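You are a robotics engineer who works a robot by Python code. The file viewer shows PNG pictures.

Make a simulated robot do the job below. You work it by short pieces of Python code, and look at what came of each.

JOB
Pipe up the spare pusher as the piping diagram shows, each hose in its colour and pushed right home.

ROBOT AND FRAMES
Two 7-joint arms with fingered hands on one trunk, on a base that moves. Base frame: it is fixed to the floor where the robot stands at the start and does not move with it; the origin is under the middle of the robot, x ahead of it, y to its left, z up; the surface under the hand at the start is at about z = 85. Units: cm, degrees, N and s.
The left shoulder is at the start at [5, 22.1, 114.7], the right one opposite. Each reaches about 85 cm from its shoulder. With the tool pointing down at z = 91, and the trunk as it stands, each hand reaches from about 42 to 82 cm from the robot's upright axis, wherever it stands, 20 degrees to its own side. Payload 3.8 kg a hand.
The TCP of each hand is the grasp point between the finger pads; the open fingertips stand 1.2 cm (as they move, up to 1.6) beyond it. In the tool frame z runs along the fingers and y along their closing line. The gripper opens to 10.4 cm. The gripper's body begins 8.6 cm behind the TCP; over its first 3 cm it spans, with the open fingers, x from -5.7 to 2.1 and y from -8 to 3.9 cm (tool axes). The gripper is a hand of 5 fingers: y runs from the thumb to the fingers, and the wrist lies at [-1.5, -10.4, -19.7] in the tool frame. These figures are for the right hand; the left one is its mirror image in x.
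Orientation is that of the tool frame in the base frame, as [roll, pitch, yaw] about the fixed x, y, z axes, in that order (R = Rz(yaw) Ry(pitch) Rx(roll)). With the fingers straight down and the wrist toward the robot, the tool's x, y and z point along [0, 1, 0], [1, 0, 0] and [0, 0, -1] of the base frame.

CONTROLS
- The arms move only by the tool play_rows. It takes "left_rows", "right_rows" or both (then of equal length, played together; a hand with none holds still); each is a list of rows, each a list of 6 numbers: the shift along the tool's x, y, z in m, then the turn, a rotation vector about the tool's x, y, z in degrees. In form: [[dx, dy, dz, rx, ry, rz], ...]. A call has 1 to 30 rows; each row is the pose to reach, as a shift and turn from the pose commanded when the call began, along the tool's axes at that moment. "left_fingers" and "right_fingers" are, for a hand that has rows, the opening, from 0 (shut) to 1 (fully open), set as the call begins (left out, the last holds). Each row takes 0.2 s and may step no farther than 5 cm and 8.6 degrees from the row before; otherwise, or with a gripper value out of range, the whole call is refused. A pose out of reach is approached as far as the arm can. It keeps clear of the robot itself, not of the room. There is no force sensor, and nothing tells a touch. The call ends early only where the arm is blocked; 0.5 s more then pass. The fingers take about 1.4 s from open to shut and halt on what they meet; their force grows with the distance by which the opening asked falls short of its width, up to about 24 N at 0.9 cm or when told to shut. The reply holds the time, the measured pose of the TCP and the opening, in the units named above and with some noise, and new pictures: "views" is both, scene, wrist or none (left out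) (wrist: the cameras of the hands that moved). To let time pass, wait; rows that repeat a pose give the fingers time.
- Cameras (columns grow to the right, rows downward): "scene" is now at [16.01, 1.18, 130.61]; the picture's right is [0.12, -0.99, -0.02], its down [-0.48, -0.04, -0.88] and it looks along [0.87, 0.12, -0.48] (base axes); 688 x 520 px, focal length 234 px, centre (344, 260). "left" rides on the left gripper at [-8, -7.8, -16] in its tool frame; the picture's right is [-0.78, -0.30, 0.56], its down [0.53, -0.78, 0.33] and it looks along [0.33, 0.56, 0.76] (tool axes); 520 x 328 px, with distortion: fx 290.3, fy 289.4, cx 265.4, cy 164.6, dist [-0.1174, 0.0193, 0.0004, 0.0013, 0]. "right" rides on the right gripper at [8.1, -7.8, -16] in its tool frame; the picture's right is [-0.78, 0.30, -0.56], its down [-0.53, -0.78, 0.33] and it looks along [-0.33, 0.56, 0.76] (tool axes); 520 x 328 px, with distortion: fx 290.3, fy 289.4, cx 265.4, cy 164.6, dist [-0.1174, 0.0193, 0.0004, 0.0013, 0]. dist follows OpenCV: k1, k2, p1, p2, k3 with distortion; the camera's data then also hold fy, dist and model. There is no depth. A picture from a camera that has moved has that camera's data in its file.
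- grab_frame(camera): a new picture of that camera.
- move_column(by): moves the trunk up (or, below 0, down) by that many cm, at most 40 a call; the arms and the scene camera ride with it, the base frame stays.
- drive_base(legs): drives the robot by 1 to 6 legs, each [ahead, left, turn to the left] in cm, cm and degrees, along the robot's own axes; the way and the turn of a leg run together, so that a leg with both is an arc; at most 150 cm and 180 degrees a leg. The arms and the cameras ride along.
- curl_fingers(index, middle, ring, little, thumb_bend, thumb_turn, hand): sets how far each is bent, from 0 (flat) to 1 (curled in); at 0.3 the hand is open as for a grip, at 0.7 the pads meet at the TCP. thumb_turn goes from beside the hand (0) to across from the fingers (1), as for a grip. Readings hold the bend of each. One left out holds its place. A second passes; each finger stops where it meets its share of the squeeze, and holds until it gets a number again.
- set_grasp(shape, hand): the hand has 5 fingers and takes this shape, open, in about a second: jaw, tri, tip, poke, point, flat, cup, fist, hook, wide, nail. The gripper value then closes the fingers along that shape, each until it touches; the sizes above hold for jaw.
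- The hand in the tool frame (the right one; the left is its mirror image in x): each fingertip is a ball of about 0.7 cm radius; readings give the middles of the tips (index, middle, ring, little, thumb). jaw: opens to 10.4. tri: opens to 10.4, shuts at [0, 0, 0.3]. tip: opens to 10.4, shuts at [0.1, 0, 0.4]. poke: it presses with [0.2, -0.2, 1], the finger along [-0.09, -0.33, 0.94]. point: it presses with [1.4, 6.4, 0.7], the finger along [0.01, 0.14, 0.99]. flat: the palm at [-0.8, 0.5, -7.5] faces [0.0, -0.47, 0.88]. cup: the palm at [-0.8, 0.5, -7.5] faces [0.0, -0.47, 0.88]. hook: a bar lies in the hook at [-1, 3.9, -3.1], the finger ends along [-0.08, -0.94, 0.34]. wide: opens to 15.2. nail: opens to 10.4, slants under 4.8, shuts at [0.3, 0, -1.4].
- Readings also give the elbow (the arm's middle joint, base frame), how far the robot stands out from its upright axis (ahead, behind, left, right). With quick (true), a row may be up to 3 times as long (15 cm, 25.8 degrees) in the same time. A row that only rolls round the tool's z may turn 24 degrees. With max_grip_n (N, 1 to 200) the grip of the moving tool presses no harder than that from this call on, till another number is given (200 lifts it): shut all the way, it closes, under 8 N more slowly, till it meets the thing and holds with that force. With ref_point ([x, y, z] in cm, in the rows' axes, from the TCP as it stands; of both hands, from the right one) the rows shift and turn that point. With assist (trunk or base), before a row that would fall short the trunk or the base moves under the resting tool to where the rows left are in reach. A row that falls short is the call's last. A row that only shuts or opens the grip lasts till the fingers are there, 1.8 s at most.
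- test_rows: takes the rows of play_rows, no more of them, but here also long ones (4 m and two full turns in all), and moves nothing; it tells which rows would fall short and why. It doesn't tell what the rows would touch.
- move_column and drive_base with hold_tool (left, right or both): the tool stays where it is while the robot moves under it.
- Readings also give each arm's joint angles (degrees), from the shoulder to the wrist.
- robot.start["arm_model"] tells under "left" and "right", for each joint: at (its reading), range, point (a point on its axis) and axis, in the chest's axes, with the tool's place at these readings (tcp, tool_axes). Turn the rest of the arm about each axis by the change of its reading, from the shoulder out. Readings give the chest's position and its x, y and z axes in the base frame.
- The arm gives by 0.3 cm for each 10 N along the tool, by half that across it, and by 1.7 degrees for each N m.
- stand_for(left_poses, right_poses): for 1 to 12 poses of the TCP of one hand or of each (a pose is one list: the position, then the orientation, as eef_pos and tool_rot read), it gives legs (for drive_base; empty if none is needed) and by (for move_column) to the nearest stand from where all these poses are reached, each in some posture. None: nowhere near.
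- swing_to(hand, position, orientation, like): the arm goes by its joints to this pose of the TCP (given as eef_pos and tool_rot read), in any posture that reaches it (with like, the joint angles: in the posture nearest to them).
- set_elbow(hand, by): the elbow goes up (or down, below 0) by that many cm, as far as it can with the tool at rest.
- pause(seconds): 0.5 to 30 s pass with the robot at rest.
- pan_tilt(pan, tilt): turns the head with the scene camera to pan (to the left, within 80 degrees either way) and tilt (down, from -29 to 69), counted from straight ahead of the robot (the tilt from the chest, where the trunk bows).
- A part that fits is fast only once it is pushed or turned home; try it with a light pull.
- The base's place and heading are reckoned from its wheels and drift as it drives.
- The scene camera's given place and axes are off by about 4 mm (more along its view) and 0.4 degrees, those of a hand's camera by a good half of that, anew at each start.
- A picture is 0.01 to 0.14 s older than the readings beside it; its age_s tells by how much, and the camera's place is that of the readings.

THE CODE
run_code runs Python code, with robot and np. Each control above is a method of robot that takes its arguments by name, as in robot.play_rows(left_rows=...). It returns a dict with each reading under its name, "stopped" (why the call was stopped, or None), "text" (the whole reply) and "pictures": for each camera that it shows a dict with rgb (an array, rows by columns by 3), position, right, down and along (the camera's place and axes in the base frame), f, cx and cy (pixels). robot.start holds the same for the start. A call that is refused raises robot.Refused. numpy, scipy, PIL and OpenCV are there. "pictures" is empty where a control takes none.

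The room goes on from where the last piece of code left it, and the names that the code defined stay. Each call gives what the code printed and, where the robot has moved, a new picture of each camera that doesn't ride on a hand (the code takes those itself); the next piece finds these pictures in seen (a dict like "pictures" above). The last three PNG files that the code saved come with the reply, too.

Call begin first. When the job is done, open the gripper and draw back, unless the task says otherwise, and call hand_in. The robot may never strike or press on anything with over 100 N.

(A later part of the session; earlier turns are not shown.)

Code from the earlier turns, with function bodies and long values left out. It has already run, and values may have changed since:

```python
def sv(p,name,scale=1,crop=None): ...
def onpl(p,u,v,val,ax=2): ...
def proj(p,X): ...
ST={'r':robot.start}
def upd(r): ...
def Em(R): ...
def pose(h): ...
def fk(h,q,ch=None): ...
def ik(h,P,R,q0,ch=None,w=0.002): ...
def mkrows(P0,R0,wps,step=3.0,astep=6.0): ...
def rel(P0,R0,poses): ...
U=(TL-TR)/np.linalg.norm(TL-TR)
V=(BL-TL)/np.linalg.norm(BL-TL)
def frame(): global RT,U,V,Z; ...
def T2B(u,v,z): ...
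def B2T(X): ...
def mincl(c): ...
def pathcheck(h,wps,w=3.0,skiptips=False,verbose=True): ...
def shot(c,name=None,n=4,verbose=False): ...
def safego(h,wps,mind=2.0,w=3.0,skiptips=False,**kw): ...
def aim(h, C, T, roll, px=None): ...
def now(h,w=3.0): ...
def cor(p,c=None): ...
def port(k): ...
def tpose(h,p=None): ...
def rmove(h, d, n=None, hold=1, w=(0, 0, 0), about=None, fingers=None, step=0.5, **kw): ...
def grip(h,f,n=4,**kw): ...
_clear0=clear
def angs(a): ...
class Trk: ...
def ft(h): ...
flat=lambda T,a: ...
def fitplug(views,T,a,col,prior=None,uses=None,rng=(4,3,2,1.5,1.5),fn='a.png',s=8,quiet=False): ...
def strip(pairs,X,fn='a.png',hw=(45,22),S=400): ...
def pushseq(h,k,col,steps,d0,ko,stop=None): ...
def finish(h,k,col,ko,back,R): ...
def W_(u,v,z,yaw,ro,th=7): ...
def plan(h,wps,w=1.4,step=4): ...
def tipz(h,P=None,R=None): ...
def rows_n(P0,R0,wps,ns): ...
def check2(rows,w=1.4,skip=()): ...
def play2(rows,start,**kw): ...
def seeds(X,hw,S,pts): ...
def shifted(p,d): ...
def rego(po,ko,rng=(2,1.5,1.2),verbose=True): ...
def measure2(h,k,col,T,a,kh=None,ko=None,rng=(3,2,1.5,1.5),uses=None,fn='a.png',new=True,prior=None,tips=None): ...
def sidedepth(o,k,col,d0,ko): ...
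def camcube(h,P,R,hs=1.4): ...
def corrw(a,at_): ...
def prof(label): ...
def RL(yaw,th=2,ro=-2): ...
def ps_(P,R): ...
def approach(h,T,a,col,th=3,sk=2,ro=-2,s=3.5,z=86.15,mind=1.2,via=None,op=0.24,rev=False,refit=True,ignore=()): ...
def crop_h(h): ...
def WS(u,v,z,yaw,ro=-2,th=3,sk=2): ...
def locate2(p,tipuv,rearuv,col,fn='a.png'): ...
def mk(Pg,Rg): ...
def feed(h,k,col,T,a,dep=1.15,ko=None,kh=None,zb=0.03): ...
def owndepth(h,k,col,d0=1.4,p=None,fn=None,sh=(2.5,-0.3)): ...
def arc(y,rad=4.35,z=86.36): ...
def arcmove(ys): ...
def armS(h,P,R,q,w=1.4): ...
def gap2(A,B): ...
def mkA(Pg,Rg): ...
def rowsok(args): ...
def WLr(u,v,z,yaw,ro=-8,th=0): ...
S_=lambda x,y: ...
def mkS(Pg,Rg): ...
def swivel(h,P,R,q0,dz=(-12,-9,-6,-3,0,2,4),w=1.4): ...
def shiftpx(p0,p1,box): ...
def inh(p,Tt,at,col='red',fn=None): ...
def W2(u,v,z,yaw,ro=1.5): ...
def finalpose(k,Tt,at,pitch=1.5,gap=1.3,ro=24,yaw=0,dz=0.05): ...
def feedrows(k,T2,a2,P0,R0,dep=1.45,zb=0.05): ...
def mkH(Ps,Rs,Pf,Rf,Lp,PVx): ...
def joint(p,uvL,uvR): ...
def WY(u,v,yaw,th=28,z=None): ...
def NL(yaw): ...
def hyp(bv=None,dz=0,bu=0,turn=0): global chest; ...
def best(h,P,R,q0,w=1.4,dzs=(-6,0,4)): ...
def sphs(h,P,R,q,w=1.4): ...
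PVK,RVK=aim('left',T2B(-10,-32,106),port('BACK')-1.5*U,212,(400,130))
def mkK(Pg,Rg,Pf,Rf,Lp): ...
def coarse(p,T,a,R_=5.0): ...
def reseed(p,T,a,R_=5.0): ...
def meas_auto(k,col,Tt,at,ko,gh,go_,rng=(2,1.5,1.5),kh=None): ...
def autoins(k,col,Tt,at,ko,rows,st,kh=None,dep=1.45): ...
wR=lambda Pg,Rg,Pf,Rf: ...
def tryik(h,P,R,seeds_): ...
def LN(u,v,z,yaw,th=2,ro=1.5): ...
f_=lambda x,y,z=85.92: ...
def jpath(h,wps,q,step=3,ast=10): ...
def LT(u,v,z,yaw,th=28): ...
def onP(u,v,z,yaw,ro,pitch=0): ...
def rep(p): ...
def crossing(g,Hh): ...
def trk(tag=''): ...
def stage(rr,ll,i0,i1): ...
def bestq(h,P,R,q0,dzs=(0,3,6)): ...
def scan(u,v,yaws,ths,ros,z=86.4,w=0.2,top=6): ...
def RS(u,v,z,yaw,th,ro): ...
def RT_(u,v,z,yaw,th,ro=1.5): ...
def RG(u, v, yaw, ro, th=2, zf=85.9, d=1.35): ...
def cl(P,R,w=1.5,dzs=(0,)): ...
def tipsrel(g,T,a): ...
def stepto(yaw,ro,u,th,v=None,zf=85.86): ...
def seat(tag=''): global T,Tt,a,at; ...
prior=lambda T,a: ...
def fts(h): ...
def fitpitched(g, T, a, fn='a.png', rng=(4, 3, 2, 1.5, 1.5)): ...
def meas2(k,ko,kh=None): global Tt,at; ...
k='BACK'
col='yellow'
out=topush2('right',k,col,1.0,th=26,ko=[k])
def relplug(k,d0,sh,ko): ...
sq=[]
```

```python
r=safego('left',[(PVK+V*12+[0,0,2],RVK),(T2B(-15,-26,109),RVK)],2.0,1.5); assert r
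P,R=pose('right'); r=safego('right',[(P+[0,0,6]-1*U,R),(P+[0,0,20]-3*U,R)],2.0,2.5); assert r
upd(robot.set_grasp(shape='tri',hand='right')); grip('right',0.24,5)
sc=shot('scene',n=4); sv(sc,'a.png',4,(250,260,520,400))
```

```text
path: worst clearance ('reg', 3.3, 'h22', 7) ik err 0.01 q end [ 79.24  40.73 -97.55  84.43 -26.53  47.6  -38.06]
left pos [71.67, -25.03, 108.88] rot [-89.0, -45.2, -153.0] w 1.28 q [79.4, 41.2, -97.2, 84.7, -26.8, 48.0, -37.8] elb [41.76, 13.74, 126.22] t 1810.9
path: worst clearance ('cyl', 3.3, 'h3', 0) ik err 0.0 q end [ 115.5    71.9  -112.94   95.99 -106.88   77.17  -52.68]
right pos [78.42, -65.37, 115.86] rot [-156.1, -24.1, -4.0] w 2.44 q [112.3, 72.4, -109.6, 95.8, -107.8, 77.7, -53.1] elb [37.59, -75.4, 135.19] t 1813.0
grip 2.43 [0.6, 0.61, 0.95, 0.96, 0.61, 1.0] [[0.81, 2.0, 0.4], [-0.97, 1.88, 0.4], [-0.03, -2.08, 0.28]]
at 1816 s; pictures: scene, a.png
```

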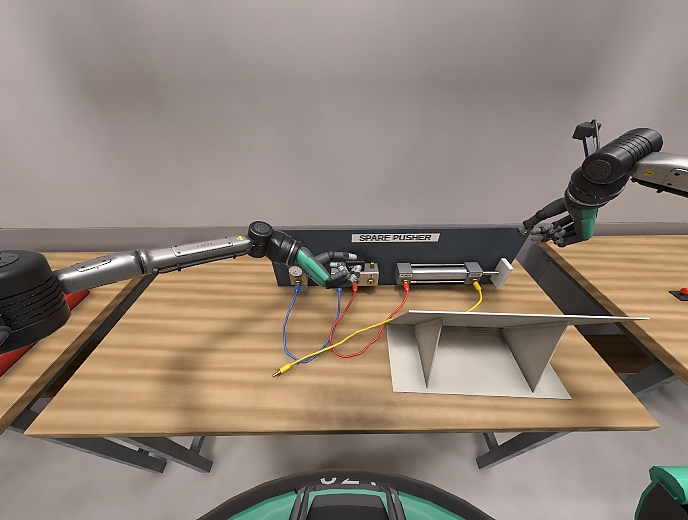

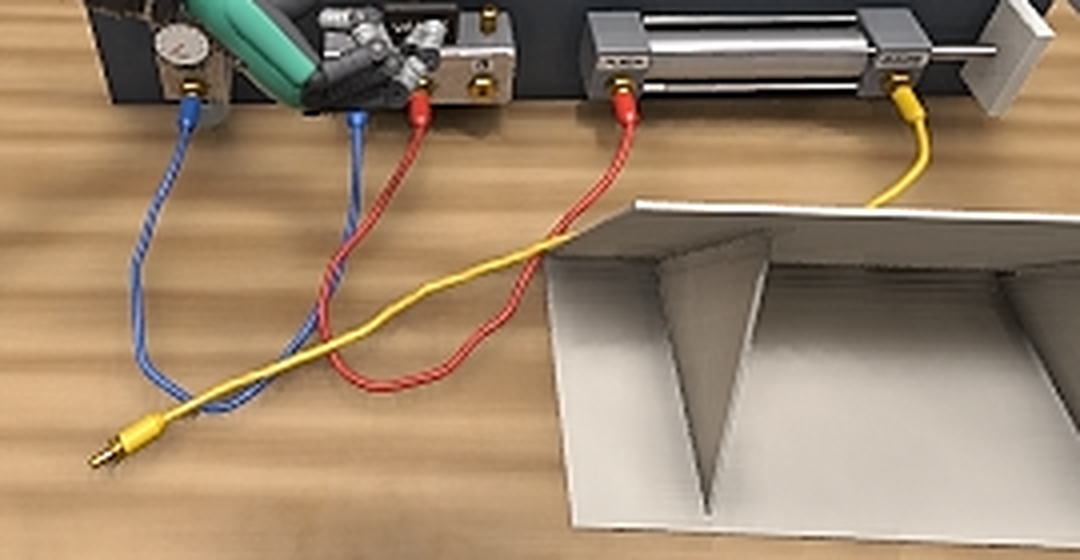

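```python
scc=cor(dict(sc,cam='scene'))
t_=onpl(scc,273,375.8,85.92); r_=onpl(scc,291.2,364.5,85.92); a_=(t_-r_)/np.linalg.norm(t_-r_); print(B2T(t_),B2T(r_),angs(a_))
for px in [(200,405),(290,360),(350,335),(430,288),(500,262),(560,240)]:
    print(px,B2T(onpl(scc,250+px[0]/4,260+px[1]/4,86.2)).round(1))
print('blue tip',B2T(onpl(scc,250+215/4,260+408/4,85.5)),'red tip',B2T(onpl(scc,250+385/4,260+387/4,85.5)))
print(B2T(np.r_[ST['r']['robot x, y, heading'][:2],0]),ST['r']['chest position'])
Tt0,at0=np.array([3.4,0.1,0.45]),np.array([1,0.035,0.035])
Pf,Rf=finalpose('B',Tt0,at0,1.5,1.7,22,0,0.1)
c=B2T(t_-3.35*a_)
for bv in (-3,-8,-13,-22.7):
  for dz in (0,4):
    hyp(bv,dz); print('bv',bv,'dz',dz)
    for qs in ([60,30,-90,80,-60,30,0],[70,20,-70,70,0,40,30],[80,40,-110,90,-100,40,20]):
        jpath('right',[W2(c[0],c[1],86.22,130),W2(c[0],c[1],92,130),RS(-27,-13,96,80,2,5),RS(-18,-22,96,30,2,12),(Pf-2*U+[0,0,1],Rf),(Pf,Rf)],np.array(qs,float))
hyp()
```

```text
[-31.67  -5.03  85.92] [-28.88  -9.18  85.92] (np.float64(123.81718347997261), np.float64(0.0))
(200, 405) [-28.2 -11.4  86.2]
(290, 360) [-25.2 -17.2  86.2]
(350, 335) [-23.4 -21.3  86.2]
(430, 288) [-19.9 -27.1  86.2]
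(500, 262) [-17.8 -32.4  86.2]
(560, 240) [-16.  -37.2  86.2]
blue tip [-28.08 -12.31  85.5 ] red tip [-26.87 -23.62  85.5 ]
[-65.95 -22.72   0.  ] [18.16, -27.97, 131.82]
bv -3 dz 0
  start [ 53.  46. -94. 111.  29. -42.  43.] end [ 54.  38. -59.  72.  46. -89. 116.] maxstep 9.0 err 0.08 ('arm', -5.2, '22-20') min|q6| 42.0
  start [ 56.  45. -98. 111.  29. -41.  46.] end [ 57.  39. -64.  72.  50. -88. 118.] maxstep 9.0 err 0.07 ('arm', -5.2, '22-20') min|q6| 41.0
  start [  78.   39. -123.  111.   23.  -34.   70.] end [ 76.  42. -96.  72.  69. -76. 125.] maxstep 8.0 err 0.12 ('arm', -5.2, '22-20') min|q6| 34.0
bv -3 dz 4
  start [ 48.  43. -94. 105.  25. -38.  44.] end [ 50.  35. -56.  67.  41. -86. 114.] maxstep 9.0 err 0.08 ('arm', -5.2, '22-20') min|q6| 38.0
  start [ 51.  43. -97. 105.  25. -37.  46.] end [ 52.  36. -60.  67.  44. -84. 115.] maxstep 9.0 err 0.06 ('arm', -5.2, '22-20') min|q6| 37.0
  start [  71.   37. -121.  105.   18.  -32.   71.] end [ 69.  39. -91.  67.  64. -74. 123.] maxstep 8.0 err 0.12 ('arm', -5.2, '22-20') min|q6| 32.0
bv -8 dz 0
  start [ 48.  37. -88. 108.  27. -48.  43.] end [ 48.  29. -48.  73.  35. -96. 116.] maxstep 9.0 err 0.08 ('arm', -5.2, '22-20') min|q6| 48.0
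  start [ 55.  37. -96. 108.  27. -46.  49.] end [ 53.  33. -58.  73.  43. -93. 120.] maxstep 8.0 err 0.07 ('arm', -5.2, '22-20') min|q6| 46.0
  start [  71.   33. -115.  108.   25.  -40.   66.] end [ 68.  37. -83.  73.  60. -83. 127.] maxstep 8.0 err 0.12 ('arm', -5.2, '22-20') min|q6| 40.0
bv -8 dz 4
  start [ 44.  35. -88. 101.  24. -44.  42.] end [ 44.  26. -46.  68.  30. -91. 114.] maxstep 8.0 err 0.08 ('arm', -5.2, '22-20') min|q6| 44.0
  start [ 49.  34. -95. 101.  23. -42.  48.] end [ 48.  29. -54.  68.  37. -89. 117.] maxstep 8.0 err 0.07 ('arm', -5.2, '22-20') min|q6| 42.0
  start [  65.   31. -114.  101.   21.  -37.   66.] end [ 62.  34. -79.  68.  55. -81. 125.] maxstep 8.0 err 0.12 ('arm', -5.2, '22-20') min|q6| 37.0
bv -13 dz 0
  start [ 43.  28. -83. 103.  24. -54.  41.] end [  43.   18.  -39.   72.   22. -101.  114.] maxstep 8.0 err 0.08 ('arm', -5.2, '22-20') min|q6| 54.0
  start [ 53.  28. -95. 103.  26. -50.  50.] end [ 51.  25. -54.  72.  36. -97. 121.] maxstep 8.0 err 0.07 ('arm', -5.2, '22-20') min|q6| 50.0
  start [  64.   26. -107.  103.   27.  -46.   62.] end [ 60.  29. -71.  72.  50. -91. 128.] maxstep 8.0 err 0.12 ('arm', -5.2, '22-20') min|q6| 46.0
bv -13 dz 4
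  start [ 39.  26. -83.  96.  21. -49.  40.] end [ 41.  15. -37.  66.  18. -96. 112.] maxstep 8.0 err 0.07 ('arm', -5.2, '22-20') min|q6| 49.0
  start [ 48.  26. -94.  96.  22. -46.  49.] end [ 46.  21. -50.  66.  30. -93. 119.] maxstep 8.0 err 0.07 ('arm', -5.2, '22-20') min|q6| 46.0
  start [  59.   24. -107.   96.   23.  -42.   61.] end [ 55.  26. -67.  66.  44. -87. 126.] maxstep 8.0 err 0.11 ('arm', -5.2, '22-20') min|q6| 42.0
bv -22.7 dz 0
  start [ 33.   8. -73.  89.  16. -60.  33.] end [  40.   -4.  -25.   65.   -3. -103.  109.] maxstep 8.0 err 0.07 ('arm', -5.2, '22-20') min|q6| 60.0
  start [ 51.  10. -92.  89.  25. -54.  50.] end [  49.    8.  -47.   65.   23. -101.  123.] maxstep 8.0 err 0.07 ('arm', -5.2, '22-20') min|q6| 54.0
  start [ 50.  10. -92.  89.  25. -55.  50.] end [  49.    8.  -47.   65.   23. -101.  123.] maxstep 8.0 err 0.11 ('arm', -5.2, '22-20') min|q6| 55.0
bv -22.7 dz 4
  start [ 31.   6. -74.  82.  14. -54.  32.] end [ 39.  -5. -24.  59.  -5. -97. 110.] maxstep 9.0 err 0.07 ('arm', -5.2, '22-20') min|q6| 54.0
  start [ 45.   8. -91.  82.  21. -50.  48.] end [ 45.   5. -44.  59.  17. -96. 121.] maxstep 9.0 err 0.07 ('arm', -5.2, '22-20') min|q6| 50.0
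  start [ 46.   8. -92.  82.  21. -50.  49.] end [ 46.   6. -46.  59.  19. -96. 121.] maxstep 9.0 err 0.11 ('arm', -5.2, '22-20') min|q6| 50.0
at 1816 s; pictures: none, as the robot has not moved
```

```python
print([j['range'] for j in robot.start['arm_model']['right']['joints']] if 'joints' in robot.start['arm_model']['right'] else robot.start['arm_model']['right'])
def jp2(h,wps,q,step=3,ast=10,w=1.4,skip=('table','blue','red','arm'),v=False):
    P0,R0=wps[0]; q,e,ea=ik(h,P0,R0,q,w=0.01); Q=[q]; wo=None; em=e+ea
    for P,R in mkrows(P0,R0,wps[1:],step,ast):
        q,e,ea=ik(h,P,R,q,w=0.01); Q.append(q); em=max(em,e+ea)
        m=mincl({k_:v_ for k_,v_ in _clear0(h,P,R,w,q,False).items() if k_ not in skip})
        if wo is None or m[1]<wo[1]: wo=m
        if v: print('    ',B2T(P).round(0),q.round(0),B2T(fk(h,q)[2][3]).round(0),m)
    Q=np.array(Q); print('  start',Q[0].round(0),'end',Q[-1].round(0),'maxstep',np.abs(np.diff(Q,axis=0)).max().round(0),'err',round(em,2),wo,'min|q6|',np.abs(Q[:,5]).min().round(0))
    return Q
path=[W2(c[0],c[1],86.22,124),W2(c[0],c[1],92,124),RS(-27,-13,96,80,2,5),RS(-18,-22,96,30,2,12),(Pf-2*U+[0,0,1],Rf),(Pf,Rf)]
for bv in (-3,-8,-13,-22.7):
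    hyp(bv,2); print('bv',bv)
    jp2('right',path[::-1],np.array(ST['r']['right_joint angles'],float))
    jp2('right',path,np.array([60,30,-90,80,30,-40,40.]))
hyp()
```

```text
{'at': [99.96, 61.86, -37.43, 115.75, -96.15, 115.16, -134.91], 'range': [[-66.0, 170.0], [-23.0, 147.0], [-147.0, 147.0], [2.0, 144.0], [-164.0, 164.0], [-115.0, 115.0], [-172.0, 172.0]], 'point': [[3.97, -15.2, 0.02], [3.97, -22.1, 0.02], [8.03, -29.83, 0.74], [18.68, -47.01, 5.0], [21.99, -42.26, 14.24], [25.33, -27.96, 31.02], [29.23, -27.96, 27.14]], 'axis': [[0.0, -1.0, 0.0001], [0.1732, -0.0001, -0.9849], [0.4645, -0.8818, 0.0817], [-0.795, -0.3745, 0.4773], [0.1498, 0.6412, 0.7526], [-0.4993, 0.706, -0.5022], [0.7087, -0.0006, -0.7055]], 'slides': [False, False, False, False, False, False, False], 'tcp': [38.46, -26.47, 12.97], 'tool_axes': [[0.0004, 1.0, -0.0004], [0.9899, -0.0003, 0.1414], [0.1414, -0.0005, -0.9899]]}
bv -3
  start [  84.   39. -112.   70. -102.   68.  -54.] end [  76.   37. -124.  109. -163.   38. -100.] maxstep 13.0 err 0.14 ('stand', 3.6, 'h13') min|q6| 37.0
  start [ 48.  44. -92. 109.  22. -44.  51.] end [ 51.  36. -57.  70.  43. -88. 115.] maxstep 9.0 err 0.03 ('panel', 1.7, 'h22') min|q6| 44.0
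bv -8
  start [  83.   34. -112.   70. -103.   70.  -48.] end [  83.   22. -132.  106. -163.   39.  -85.] maxstep 8.0 err 0.05 ('stand', 3.6, 'h13') min|q6| 39.0
  start [ 48.  35. -92. 106.  20. -49.  54.] end [ 49.  30. -53.  70.  37. -92. 117.] maxstep 8.0 err 0.03 ('stand', 1.0, 'fa4') min|q6| 49.0
bv -13
  start [  83.   28. -111.   69. -103.   72.  -44.] end [  85.   11. -134.  100. -159.   40.  -79.] maxstep 8.0 err 0.05 ('stand', 3.6, 'h13') min|q6| 40.0
  start [ 48.  26. -92. 100.  20. -52.  56.] end [ 47.  22. -49.  69.  31. -95. 119.] maxstep 8.0 err 0.03 ('stand', 0.4, 'fa4') min|q6| 52.0
bv -22.7
  start [  81.   15. -109.   62. -102.   75.  -38.] end [  83.   -7. -132.   86. -147.   40.  -81.] maxstep 8.0 err 0.07 ('stand', 3.6, 'h13') min|q6| 40.0
  start [ 48.   8. -93.  86.  19. -56.  58.] end [ 48.   7. -48.  62.  22. -98. 123.] maxstep 8.0 err 0.03 ('stand', -0.1, 'fa4') min|q6| 56.0
at 1816 s; pictures: none, as the robot has not moved
```

```python
PB,RB=aim('left',T2B(-14,-31.95+30,107),port('B')-1.5*U,260,(400,130)); print('B view',B2T(PB),Em(RB))
q,e,ea=ik('left',PB,RB,np.array(ST['r']['left_joint angles']),w=0.01); print(q,e,ea,_clear0('left',PB,RB,1.4,q,False))
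for cam in [(-16,28,112),(-20,30,112),(-22,32,110)]:
    Pk,Rk=aim('left',T2B(*cam),T2B(-24,-14,88),260,(380,110)); print(cam,B2T(Pk)); pathcheck('left',[(T2B(-17,-10,112),RVK),(Pk,Rk)],1.4)
check2({'right':[(Pf,Rf)],'left':[(PB,RB)]})
```

```text
B view [-19.23 -20.18 102.39] [ -87.08  -15.37 -159.55]
[ 71.72  53.53 -98.81  97.45 -41.44  34.34 -63.1 ] 0.006916839390915224 0.01914082421927761 {'panel': (10.4, 'h22'), 'reg': (7.7, 'h22'), 'valve': (13.5, 'h0'), 'cyl': (24.3, 'h0'), 'stand': (14.5, 'h1'), 'blue': (9.6, 'h3'), 'red': (9.8, 'h3'), 'table': (12.1, 'h5'), 'wall': (33.4, 'h22')}
(-16, 28, 112) [-28.08  15.24 103.5 ]
path: worst clearance ('reg', 4.9, 'h22', 0) ik err 0.01 q end [  67.51   70.36  -93.52   57.41  -35.17   95.85 -138.68]
(-20, 30, 112) [-30.75  15.24 105.12]
path: worst clearance ('reg', 4.9, 'h22', 0) ik err 0.01 q end [  69.27   81.66  -96.51   71.53  -31.73   90.35 -125.35]
(-22, 32, 110) [-32.08  16.51 103.74]
path: worst clearance ('reg', 4.9, 'h22', 0) ik err 0.01 q end [  65.65   82.19  -97.9    69.04  -26.8    90.15 -131.13]
0 ('r', [-11.0, -32.1, 92.8], np.float64(0.1), {'panel': (1.7, 'h22'), 'red': (2.5, 'h2')}) ('l', [-19.2, -20.2, 102.4], np.float64(0.0), {}) arm 8.4
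{'right': array([  83.01,   15.73, -108.53,   64.76, -101.47,   77.07,  -37.73]), 'left': array([ 71.72,  53.53, -98.81,  97.45, -41.44,  34.34, -63.1 ])}
at 1816 s; pictures: none, as the robot has not moved
```

```python
Pk,Rk=aim('left',T2B(-20,30,112),T2B(-24,-14,88),260,(380,110))
r=safego('left',[(T2B(-17,-10,112),RVK),(Pk,Rk)],2.0,1.4); assert r
wps=[RS(-14,-45,117,5,10,15),RS(-19,-25,110,35,2,10),RS(-26,-13,102,80,2,5),W2(c[0],c[1],94,124)]
plan('right',wps,2.5,6)
P0,R0=pose('right'); rows=rel(P0,R0,mkrows(P0,R0,wps+[W2(c[0],c[1],86.2,124)],5,8.5)); print(len(rows)); print(robot.test_rows(right_rows=rows[:30])['text'])
sv(shot('left',n=2),'a.png',2)
```

```text
path: worst clearance ('reg', 4.9, 'h22', 0) ik err 0.01 q end [  69.27   81.66  -96.51   71.53  -31.73   90.35 -125.35]
left pos [51.62, 13.9, 104.84] rot [-85.6, 2.0, 175.2] w 1.28 q [61.8, 81.5, -88.2, 71.6, -32.7, 90.6, -125.2] elb [24.02, 23.3, 128.33] t 1819.9
[-13. -61. 116.] [ 113.   66. -109.   98. -106.   83.  -49.] [-52. -71. 136.] 0.0 {}
[-13. -56. 116.] [ 113.   59. -109.   99. -104.   88.  -46.] [-49. -69. 137.] 0.0 {}
[-14. -50. 117.] [ 113.   51. -108.   98. -100.   92.  -44.] [-46. -66. 139.] 0.0 {}
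[-14. -45. 117.] [ 112.   43. -107.   95.  -97.   96.  -42.] [-43. -63. 139.] 0.0 {}
[-15. -40. 115.] [ 110.   37. -107.   97.  -97.   95.  -43.] [-41. -61. 139.] 0.0 {}
[-17. -35. 114.] [ 109.   31. -107.   98.  -97.   94.  -44.] [-40. -58. 139.] 0.0 {}
[-18. -30. 112.] [ 107.   23. -107.   96.  -98.   94.  -46.] [-38. -55. 139.] 0.0 {}
[-19. -25. 110.] [ 105.   15. -107.   93.  -99.   93.  -49.] [-37. -51. 138.] 0.0 {}
[-21. -22. 108.] [ 104.   13. -108.   97. -103.   89.  -52.] [-36. -49. 138.] 0.0 {}
[-23. -19. 106.] [ 103.    9. -109.   99. -108.   85.  -56.] [-36. -48. 137.] 0.0 {}
[-24. -16. 104.] [ 101.    6. -111.  100. -112.   80.  -60.] [-36. -46. 136.] 0.0 {}
[-26. -13. 102.] [ 100.    2. -113.  100. -117.   76.  -64.] [-36. -44. 135.] 0.0 {}
[-27. -12. 100.] [  99.    2. -116.  102. -122.   69.  -70.] [-36. -44. 135.] 0.0 {}
[-28. -10.  98.] [  98.    1. -118.  102. -127.   62.  -75.] [-36. -44. 134.] 0.0 {}
[-29.  -9.  96.] [  96.    0. -121.  101. -132.   54.  -82.] [-36. -43. 133.] 0.0 {}
[-30.  -8.  94.] [  95.   -1. -124.   99. -136.   46.  -88.] [-36. -43. 132.] 0.0 {}
24
every row is in reach
right fingertips at the last pose, as now bent (base frame): [[55.7, -6.6, 85.6], [56.7, -8.0, 85.6], [56.1, -11.0, 91.5], [56.8, -11.9, 92.0], [53.2, -10.0, 85.8]]
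at 1820 s; pictures: scene, a.png
```

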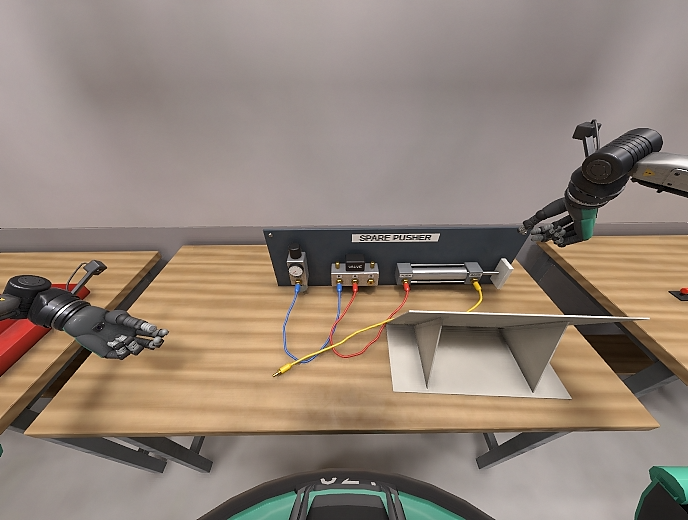

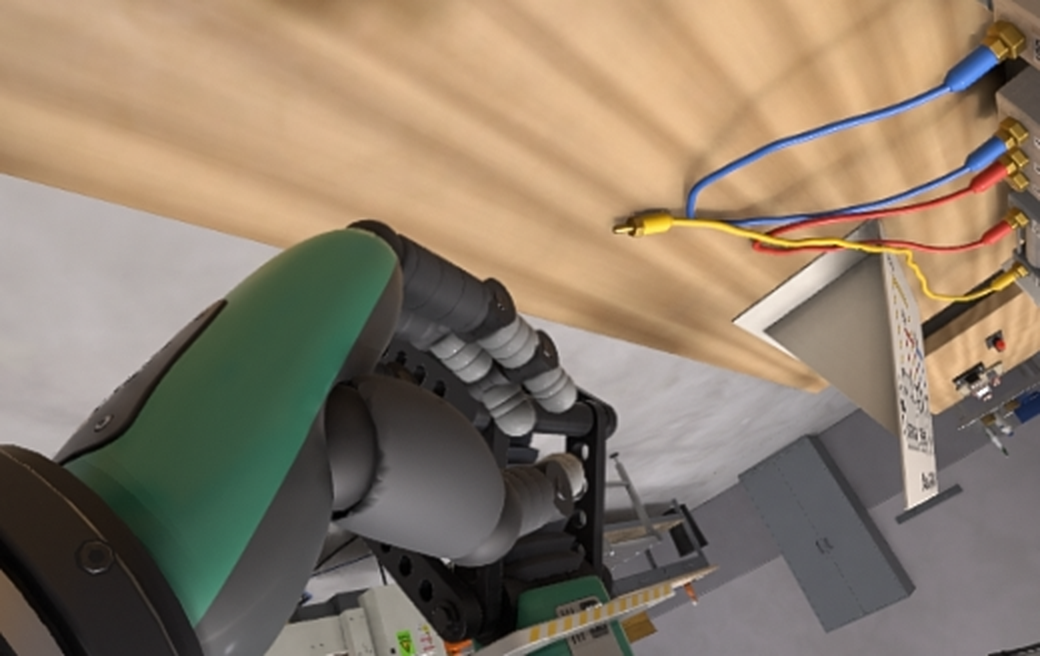

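```python
for w_ in wps:
    r=safego('right',[w_],2.5,2.5); assert r; now('right',2.5)
upd(robot.pause(seconds=0.5)); g=shot('right',n=2); sv(g,'a.png',2)
print(proj(cor(g),t_),proj(cor(g),r_))
```

```text
path: worst clearance ('panel', 12.4, 'h0', 0) ik err 0.0 q end [ 111.96   42.55 -106.9    95.28  -96.53   96.02  -42.12]
right pos [74.47, -43.95, 116.73] rot [-164.6, -9.8, 8.5] w 2.42 q [111.0, 43.1, -105.9, 96.3, -97.3, 96.5, -41.4] elb [47.81, -65.49, 139.14] t 1822.0
  now [-14.13 -44.89 116.73] {'panel': (13.9, 'h0'), 'reg': (34.6, 'h2'), 'valve': (21.6, 'h2'), 'cyl': (20.8, 'h0'), 'stand': (14.1, 'h11'), 'blue': (31.6, 'h2'), 'red': (23.0, 'h0'), 'table': (29.7, 'h1'), 'wall': (28.9, 'h22'), 'arm': (57.8, '21-2')}
path: worst clearance ('stand', 9.8, 'h11', 5) ik err 0.0 q end [ 104.17   15.27 -105.94   93.02  -99.36   93.36  -48.89]
right pos [67.32, -24.4, 109.98] rot [-170.0, -1.5, 41.1] w 2.42 q [104.4, 15.0, -105.9, 93.1, -99.0, 93.6, -49.0] elb [52.68, -52.0, 137.84] t 1824.2
  now [-19.13 -24.68 109.98] {'panel': (15.3, 'h5'), 'reg': (18.8, 'h0'), 'valve': (15.4, 'h0'), 'cyl': (22.7, 'h3'), 'stand': (10.5, 'h11'), 'blue': (17.8, 'h0'), 'red': (17.0, 'h0'), 'table': (23.3, 'h1'), 'wall': (35.4, 'h22'), 'arm': (36.4, '22-2')}
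path: worst clearance ('stand', 10.7, 'h11', 0) ik err 0.0 q end [  99.49    2.29 -112.46  100.53 -117.33   76.27  -64.31]
right pos [59.53, -13.63, 102.16] rot [-175.2, -2.0, 85.7] w 2.42 q [99.6, 2.8, -112.2, 100.9, -117.5, 76.7, -64.2] elb [53.28, -45.63, 135.18] t 1826.3
  now [-25.72 -13.13 102.16] {'panel': (20.2, 'h5'), 'reg': (15.4, 'h5'), 'valve': (18.3, 'h6'), 'cyl': (30.3, 'h13'), 'stand': (15.3, 'fa4'), 'blue': (13.5, 'h0'), 'red': (14.5, 'h1'), 'table': (15.6, 'h1'), 'wall': (43.2, 'h5'), 'arm': (19.4, '22-2')}
path: worst clearance ('blue', 5.6, 'h1', 5) ik err 0.01 q end [  94.2    -0.31 -123.1    99.64 -136.32   46.26  -88.36]
right pos [54.81, -8.84, 93.84] rot [-178.6, -1.9, 132.3] w 2.42 q [88.9, 2.5, -118.9, 99.3, -138.2, 49.7, -93.5] elb [52.93, -45.6, 129.82] t 1828.3
  now [-29.89  -7.86  93.84] {'panel': (23.6, 'h13'), 'reg': (17.3, 'h13'), 'valve': (21.2, 'h13'), 'cyl': (35.9, 'h16'), 'stand': (9.0, 'fa4'), 'blue': (5.5, 'h1'), 'red': (14.6, 'h11'), 'table': (7.4, 'h1'), 'wall': (46.6, 'h13'), 'arm': (18.1, '14-0')}
[185.31 216.56] [232.43 243.98]
at 1829 s; pictures: scene, a.png
```

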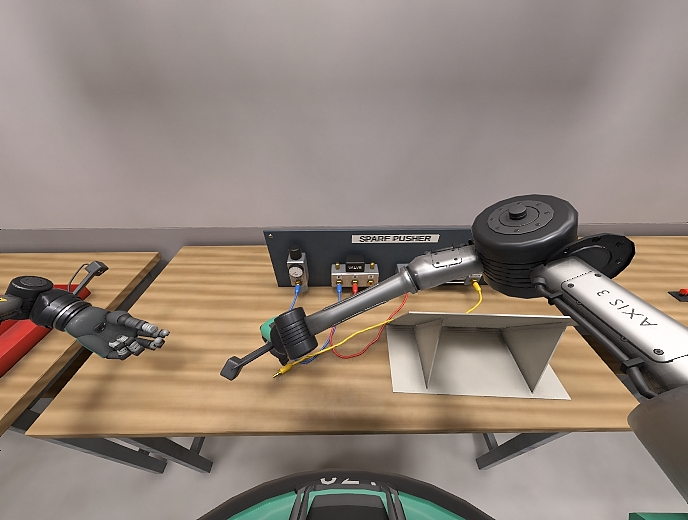

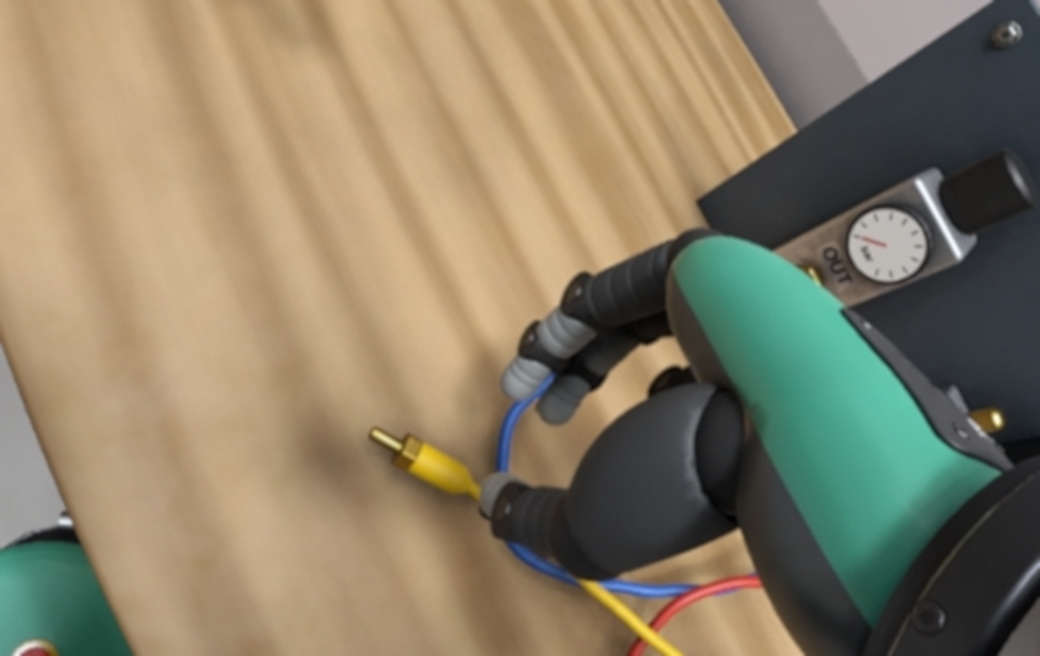

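```python
T,a=locate2(g,(185,215.5),(235.5,244),'yellow'); pc=cor(g); n_=np.cross(Z,a)
for px in [(502,470),(503,440),(512,415),(530,395),(550,378)]:
    X=onpl(pc,px[0]/2,px[1]/2,85.6); print(px,B2T(X).round(1),'s %.1f lat %.1f'%((T-X)@a,(X-T)@n_))
gl=shot('left',n=3); sv(gl,'b.png',8,(290,70,400,140)); print(proj(cor(gl),T),proj(cor(gl),T-5.1*a))
```

```text
seed [-31.65  -4.93  85.92] (np.float64(124.62565312936346), np.float64(0.0)) 5.344649574102117
plug tip [-31.67  -4.87  85.92] yaw,pitch [125.23   0.06] n [61] sd [0.03 0.02 0.06 0.57 0.57]
(502, 470) [-26.6  -9.4  85.6] s 6.7 lat -1.5
(503, 440) [-25.7  -8.2  85.6] s 6.1 lat -2.9
(512, 415) [-24.6  -7.3  85.6] s 6.1 lat -4.3
(530, 395) [-23.   -6.9  85.6] s 6.6 lat -5.9
(550, 378) [-21.4  -6.6  85.6] s 7.4 lat -7.4
[307.37 114.94] [335.65 110.09]
at 1829 s; pictures: a.png, b.png
```

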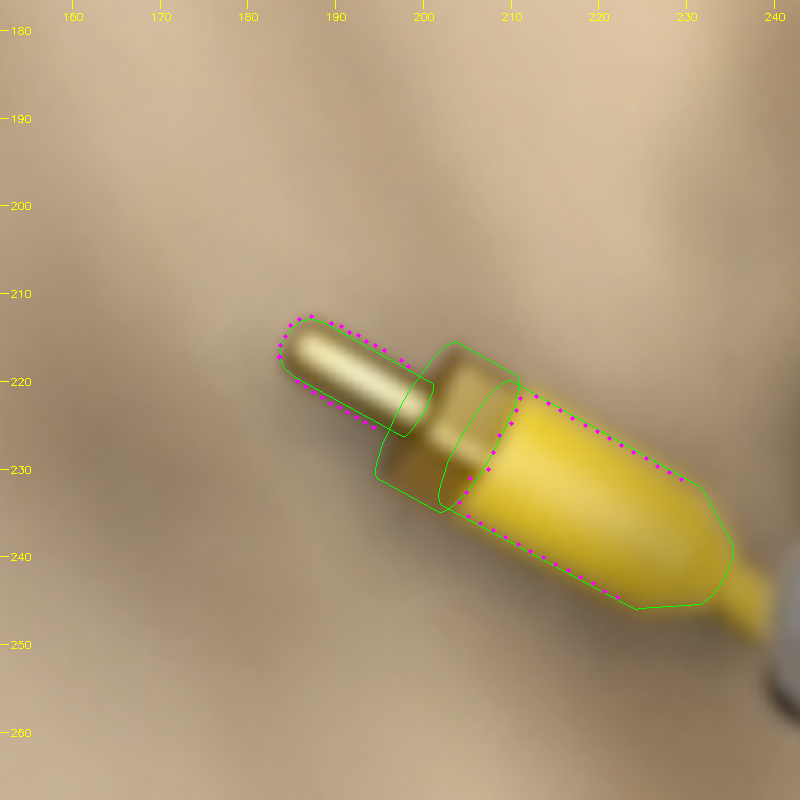

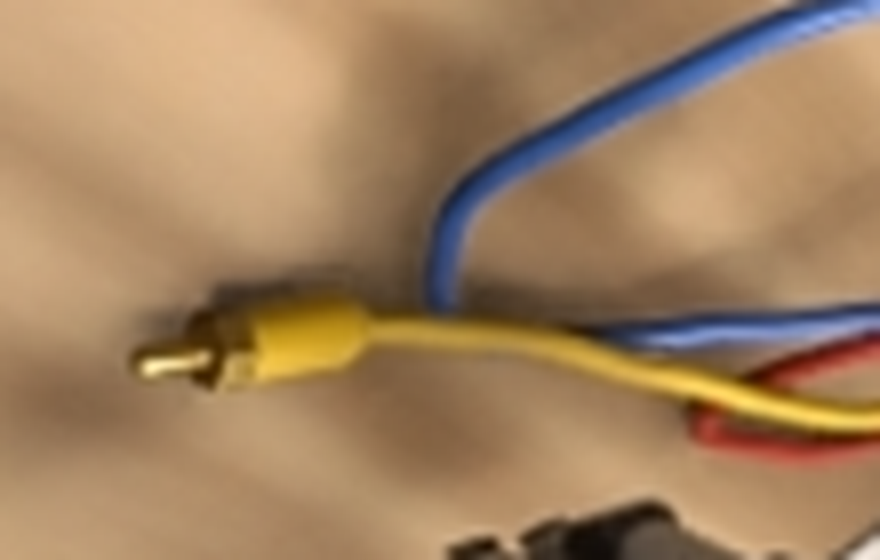

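```python
c=B2T(T-3.4*a); yaw=angs(a)[0]
tk=Trk('right'); Pg,Rg=W2(c[0],c[1],86.22,yaw,ro=1.0); tk.to(Pg+[0,0,2.0],Rg,step=1.2)
g=shot('right',n=2); pc=cor(g); T0=reseed(pc,T,a,5); T0[2]=85.92
T,a=fitplug([pc],T0,a,'yellow',flat,rng=(3,2,1.5,1.5),fn='b.png'); tipsrel(g,T,a)
c=B2T(T-3.4*a); yaw=angs(a)[0]; Pg,Rg=W2(c[0],c[1],86.25,yaw,ro=1.0)
tk.to(Pg+[0,0,0.9],Rg,step=0.5); tk.to(Pg,Rg,step=0.3)
P,R=tpose('right'); Tt,at=R.T@(T-P),R.T@a; LOG=[]; seat('open'); sv(LOG[-1],'a.png',4,(150,130,370,290)); now('right',2.5); sv(shot('left',n=2),'c.png',8,(290,70,400,140))
```

```text
to [-29.7   -7.65  88.22] meas-target [-0.02  0.05  0.1 ] [ 0.08 -0.05 -0.  ] [ 0.07 -0.05 -0.22] w 2.42
  coarse [-1.  -0.5] 0.084
plug tip [-31.73  -4.8   85.92] yaw,pitch [125.25   0.  ] n [58] sd [0.03 0.02 0.06 0.49 0.57]
tips s,lat,z [(2.56, -1.98, 87.92), (4.34, -1.92, 87.85), (3.53, 2.07, 88.07)]
to [-29.77  -7.57  87.15] meas-target [-0.02  0.02  0.01] [ 0.18  0.03 -0.14] [0.06 0.02 0.28] w 2.42
to [-29.77  -7.57  86.25] meas-target [-0.13  0.02  0.08] [-0.06 -0.07 -0.05] [0.02 0.01 0.25] w 2.42
  coarse [0. 0.] 0.094
open [-29.9   -7.55  86.33] Tt [3.3  0.22 0.49] at [1.   0.05 0.04] s0 3.31 yaw 124.6
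tips s,lat,z [(2.4, -1.9, 85.92), (4.18, -1.87, 85.86), (3.45, 2.13, 86.08)]
  now [-29.83  -7.65  86.2 ] {'panel': (23.5, 'h13'), 'reg': (17.4, 'h13'), 'valve': (20.9, 'h13'), 'cyl': (34.2, 'fa0'), 'stand': (4.4, 'fa3'), 'blue': (0.7, 'h4'), 'red': (10.8, 'h11'), 'table': (-0.2, 'h1'), 'wall': (46.5, 'h13'), 'arm': (19.2, '22-1')}
at 1832 s; pictures: scene, b.png, a.png, c.png
```

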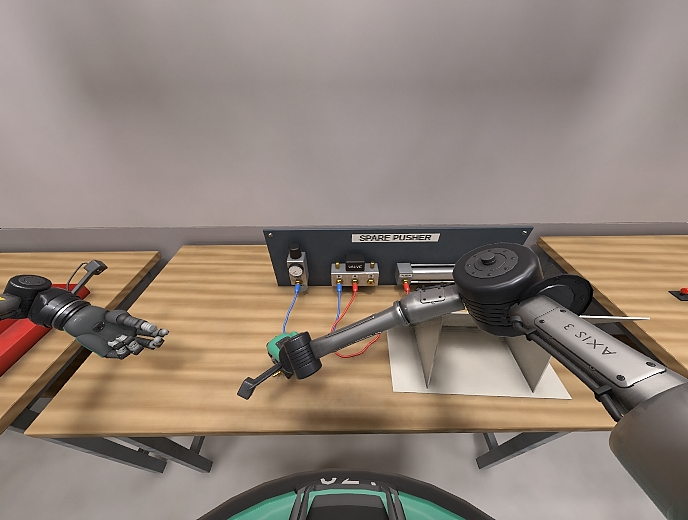

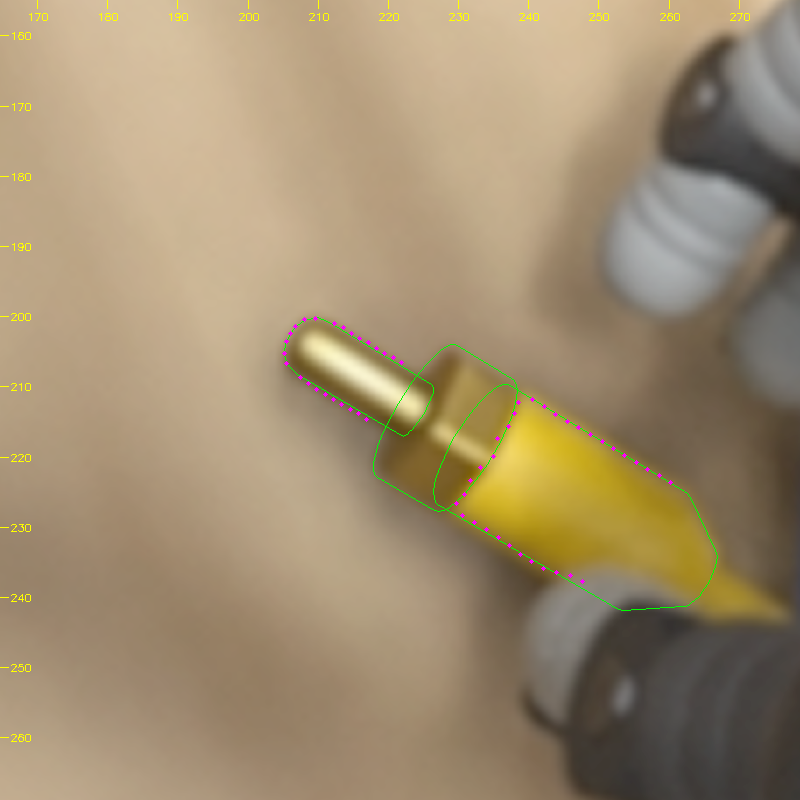

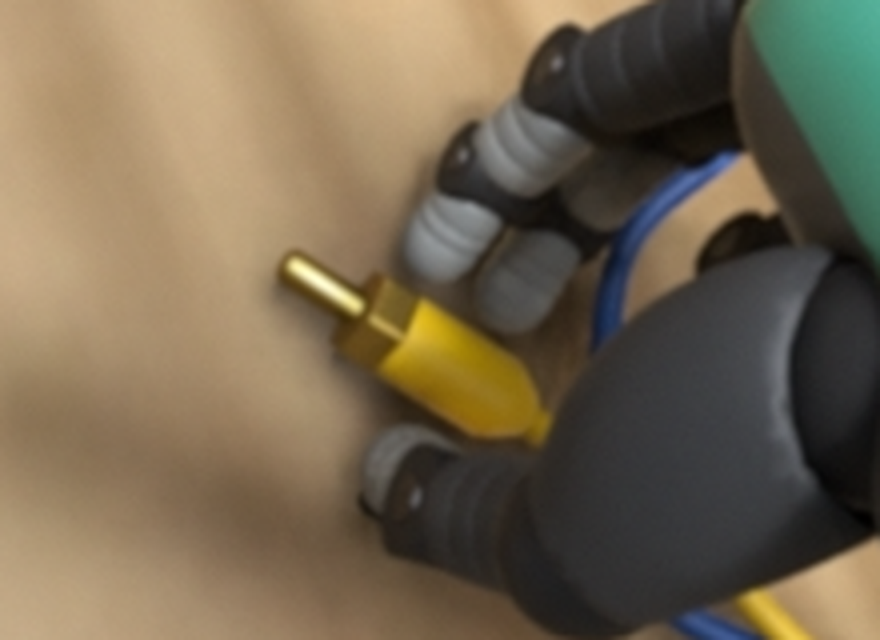

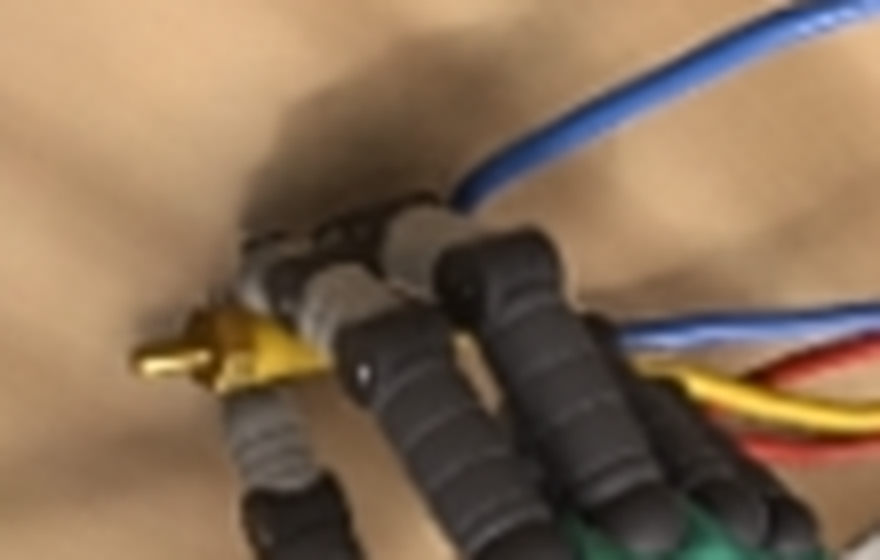

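```python
P,R=tk.est(); tk.to(P-0.08*a-0.05*np.cross(Z,a),step=0.2)
grip('right',0,7,max_grip_n=6); seat('6N'); s1=(LOG[-1],shot('left',n=1))
P,R=tk.est(); tk.to(P-[0,0,0.1],step=0.2)
grip('right',0,4,max_grip_n=13); seat('13N'); s2=(LOG[-1],shot('left',n=1)); now('right',1.3)
strip([s1,s2],T-2.5*a,'b.png',hw=(45,25),S=500)
```

```text
to [-29.71  -7.62  86.25] meas-target [ 0.02  0.   -0.13] [ 0.12 -0.17 -0.01] [-0.04 -0.08  0.26] w 2.47
grip 1.05 [0.65, 0.66, 1.0, 1.0, 0.67, 1.0] [[0.92, 1.31, 0.4], [-0.76, 1.28, 0.33], [-0.06, -1.24, 0.24]]
  coarse [-1.  0.] 0.093
6N [-29.7   -7.6   86.12] Tt [3.47 0.07 0.33] at [1.   0.01 0.03] s0 3.47 yaw 126.8
tips s,lat,z [(2.53, -1.28, 85.73), (4.21, -1.27, 85.74), (3.55, 1.26, 85.9)]
to [-29.69  -7.63  86.14] meas-target [-0.01  0.03 -0.02] [ 0.08 -0.13  0.09] [-0.01 -0.03  0.22] w 1.05
grip 0.99 [0.65, 0.66, 1.0, 1.0, 0.67, 1.0] [[0.92, 1.31, 0.4], [-0.83, 1.26, 0.42], [0.07, -1.12, 0.33]]
  coarse [-0.5 -0.5] 0.091
13N [-29.68  -7.61  86.1 ] Tt [3.5  0.06 0.31] at [1.   0.01 0.03] s0 3.51 yaw 127.2
tips s,lat,z [(2.57, -1.26, 85.71), (4.32, -1.22, 85.63), (3.44, 1.16, 85.79)]
  now [-29.59  -7.77  86.21] {'panel': (23.3, 'h13'), 'reg': (17.2, 'h13'), 'valve': (20.6, 'h13'), 'cyl': (34.2, 'fa0'), 'stand': (4.3, 'fa3'), 'blue': (0.5, 'h4'), 'red': (10.7, 'h11'), 'table': (-0.2, 'h1'), 'wall': (46.3, 'h13'), 'arm': (19.2, '22-1')}
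at 1836 s; pictures: scene, a.png, b.png
```

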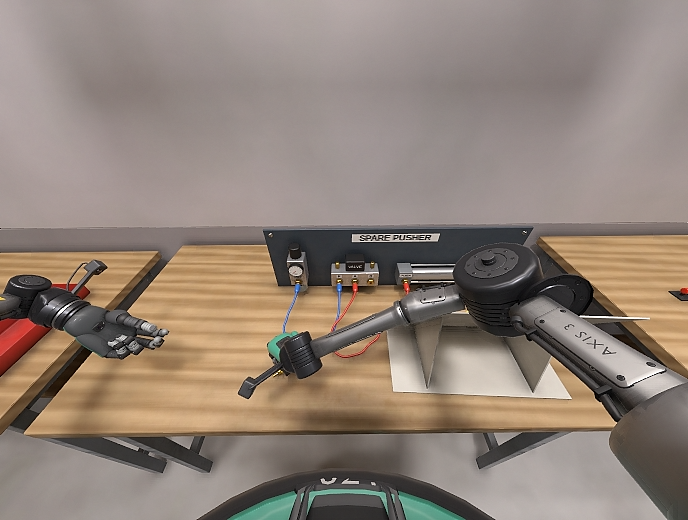

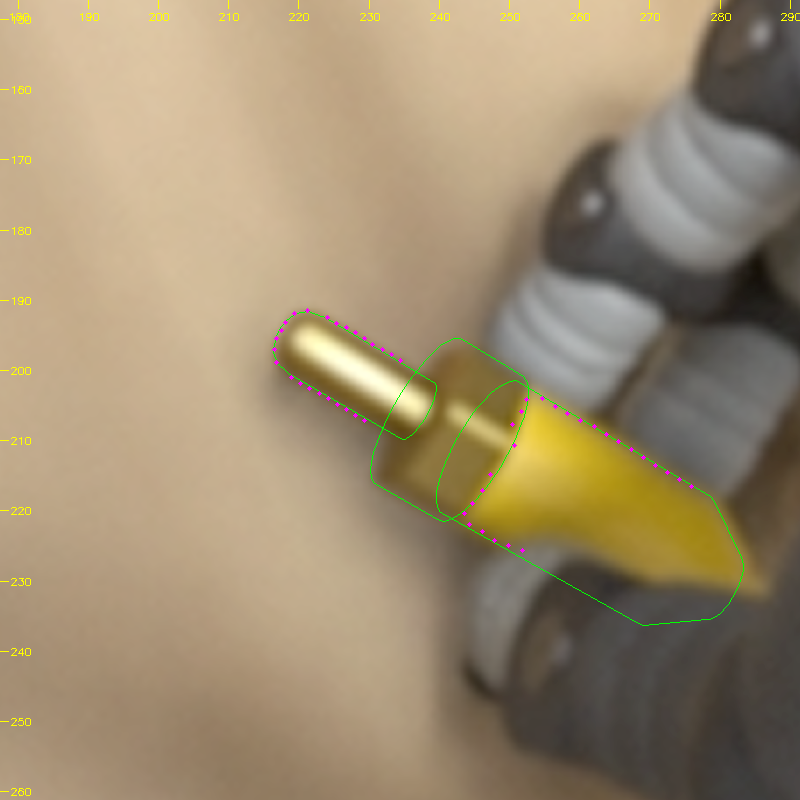

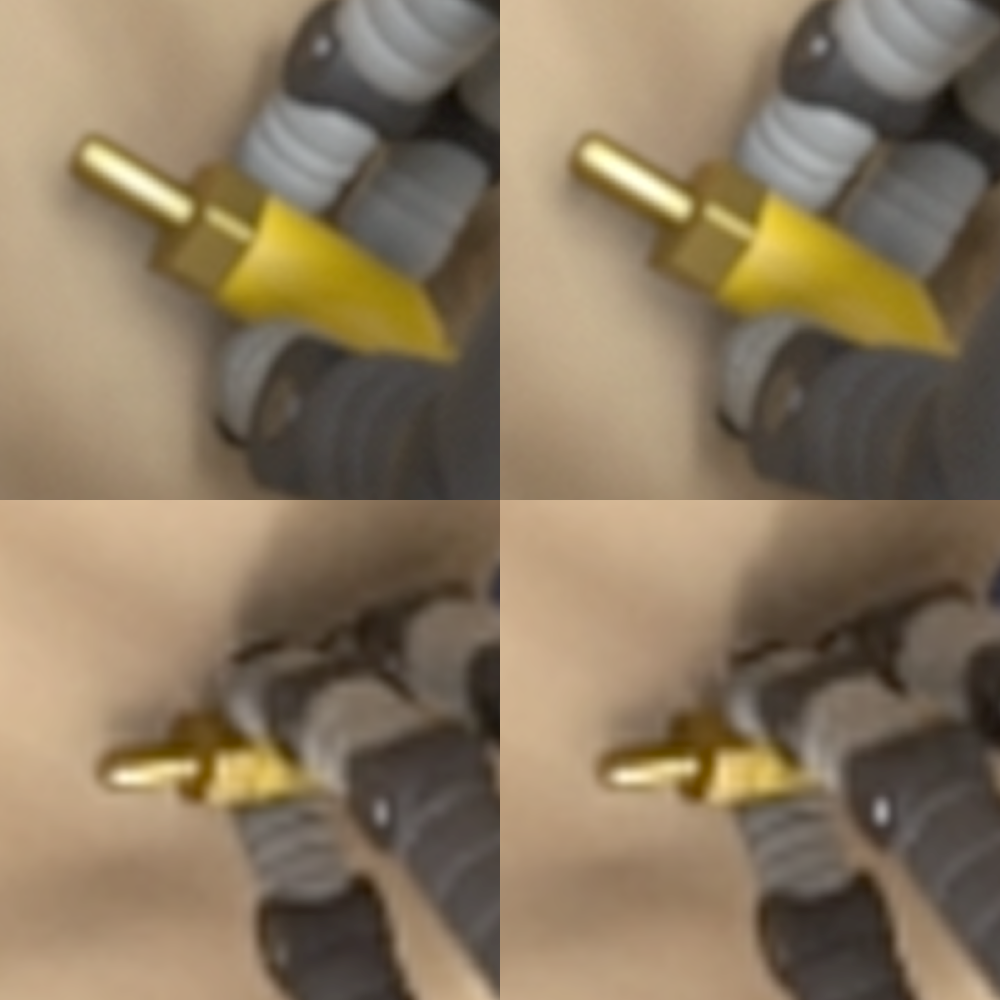

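```python
k='B'; q0=np.array(ST['r']['right_joint angles'],float)
for ro in (14,17,20):
    Pf,Rf=finalpose('B',Tt,at,1.5,-0.95,ro,0,0.1); cc=camcube('right',Pf,Rf)
    print(ro,'cam u max %.1f z min %.1f'%(cc[:,0].max(),cc[:,2].min()),cl(Pf,Rf,1.3))
Pf,Rf=finalpose('B',Tt,at,1.5,2.2,18,0,0.1)
CP=[RS(-29.2,-8.6,90,120,2,1),RS(-28.5,-11,94,100,2,2),RS(-27,-15,96,75,2,4),RS(-25,-20,96.5,50,2,7),RS(-21.5,-25.5,96.5,25,2,11),RS(-16.5,-30,95.5,8,2,15),(Pf,Rf)]
plan('right',CP,1.4,3)
P0,R0=pose('right'); rows=rel(P0,R0,mkrows(P0,R0,CP,5,8.5)); print(len(rows)); print(robot.test_rows(right_rows=rows[:30])['text'][:300])
```

```text
14 cam u max 1.1 z min 109.8 (np.float64(0.0), np.float64(47.0), {'panel': (-0.6, 'h22'), 'valve': (1.6, 'h3'), 'red': (2.3, 'h2')})
17 cam u max 1.1 z min 110.1 (np.float64(0.0), np.float64(50.0), {'panel': (-0.5, 'h22'), 'valve': (1.7, 'h3'), 'red': (2.3, 'h2')})
20 cam u max 1.1 z min 110.3 (np.float64(0.0), np.float64(52.0), {'panel': (-0.3, 'h22'), 'valve': (1.7, 'h3'), 'red': (2.4, 'h2')})
[-29.  -8.  88.] [  79.    2. -119.   93. -147.   50.  -93.] [-36. -44. 124.] 0.0 {'blue': (0.5, 'h1'), 'table': (1.6, 'h1')}
[-29.  -9.  90.] [  80.    3. -118.   96. -145.   54.  -90.] [-36. -45. 125.] 0.0 {'blue': (1.8, 'h1'), 'table': (3.6, 'h1')}
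[-29. -10.  92.] [  81.    4. -115.   99. -143.   63.  -84.] [-36. -45. 126.] 0.0 {'blue': (3.8, 'h0')}
[-29. -11.  94.] [  82.    5. -112.  101. -141.   71.  -77.] [-36. -45. 126.] 0.0 {}
[-28. -13.  95.] [  82.    6. -110.  101. -138.   79.  -70.] [-36. -46. 126.] 0.0 {}
[-27. -15.  96.] [  82.    7. -107.  100. -134.   86.  -63.] [-36. -46. 126.] 0.0 {}
[-26. -18.  96.] [  81.    9. -105.   99. -131.   91.  -56.] [-36. -47. 126.] 0.0 {}
[-25. -20.  97.] [  80.   11. -103.   98. -127.   95.  -49.] [-36. -48. 125.] 0.0 {}
[-24. -22.  97.] [  79.   13. -101.   96. -125.   96.  -45.] [-36. -49. 125.] 0.0 {}
[-23. -24.  97.] [  78.   15.  -99.   93. -123.   98.  -42.] [-37. -50. 125.] 0.0 {}
[-22. -26.  97.] [  77.   16.  -97.   91. -121.   99.  -38.] [-37. -51. 125.] 0.0 {'stand': (3.6, 'h13')}
[-20. -27.  96.] [  77.   17.  -96.   88. -120.   98.  -37.] [-37. -52. 124.] 0.0 {'stand': (2.7, 'h13')}
[-18. -29.  96.] [  76.   18.  -95.   84. -119.   97.  -36.] [-37. -52. 124.] 0.0 {'stand': (2.3, 'h13')}
[-17. -30.  96.] [  75.   19.  -93.   79. -117.   96.  -35.] [-37. -52. 124.] 0.0 {'stand': (2.5, 'h13'), 'red': (4.8, 'h2')}
[-14. -31.  94.] [  74.   17.  -93.   72. -118.   93.  -36.] [-37. -51. 123.] 0.0 {'panel': (4.5, 'h22'), 'stand': (3.5, 'h13'), 'red': (3.4, 'h2')}
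[-12. -32.  93.] [  73.   15.  -92.   64. -117.   89.  -38.] [-37. -50. 123.] 0.0 {'panel': (1.7, 'h22'), 'valve': (4.8, 'h3'), 'stand': (4.5, 'h13'), 'red': (2.5, 'h2')}
18
every row is in reach
right fingertips at the last pose, as now bent (base frame): [[76.4, -31.9, 91.8], [74.7, -32.0, 91.7], [72.7, -32.8, 98.8], [71.4, -32.9, 99.2], [75.2, -29.6, 92.6]]
at 1836 s; pictures: scene
```

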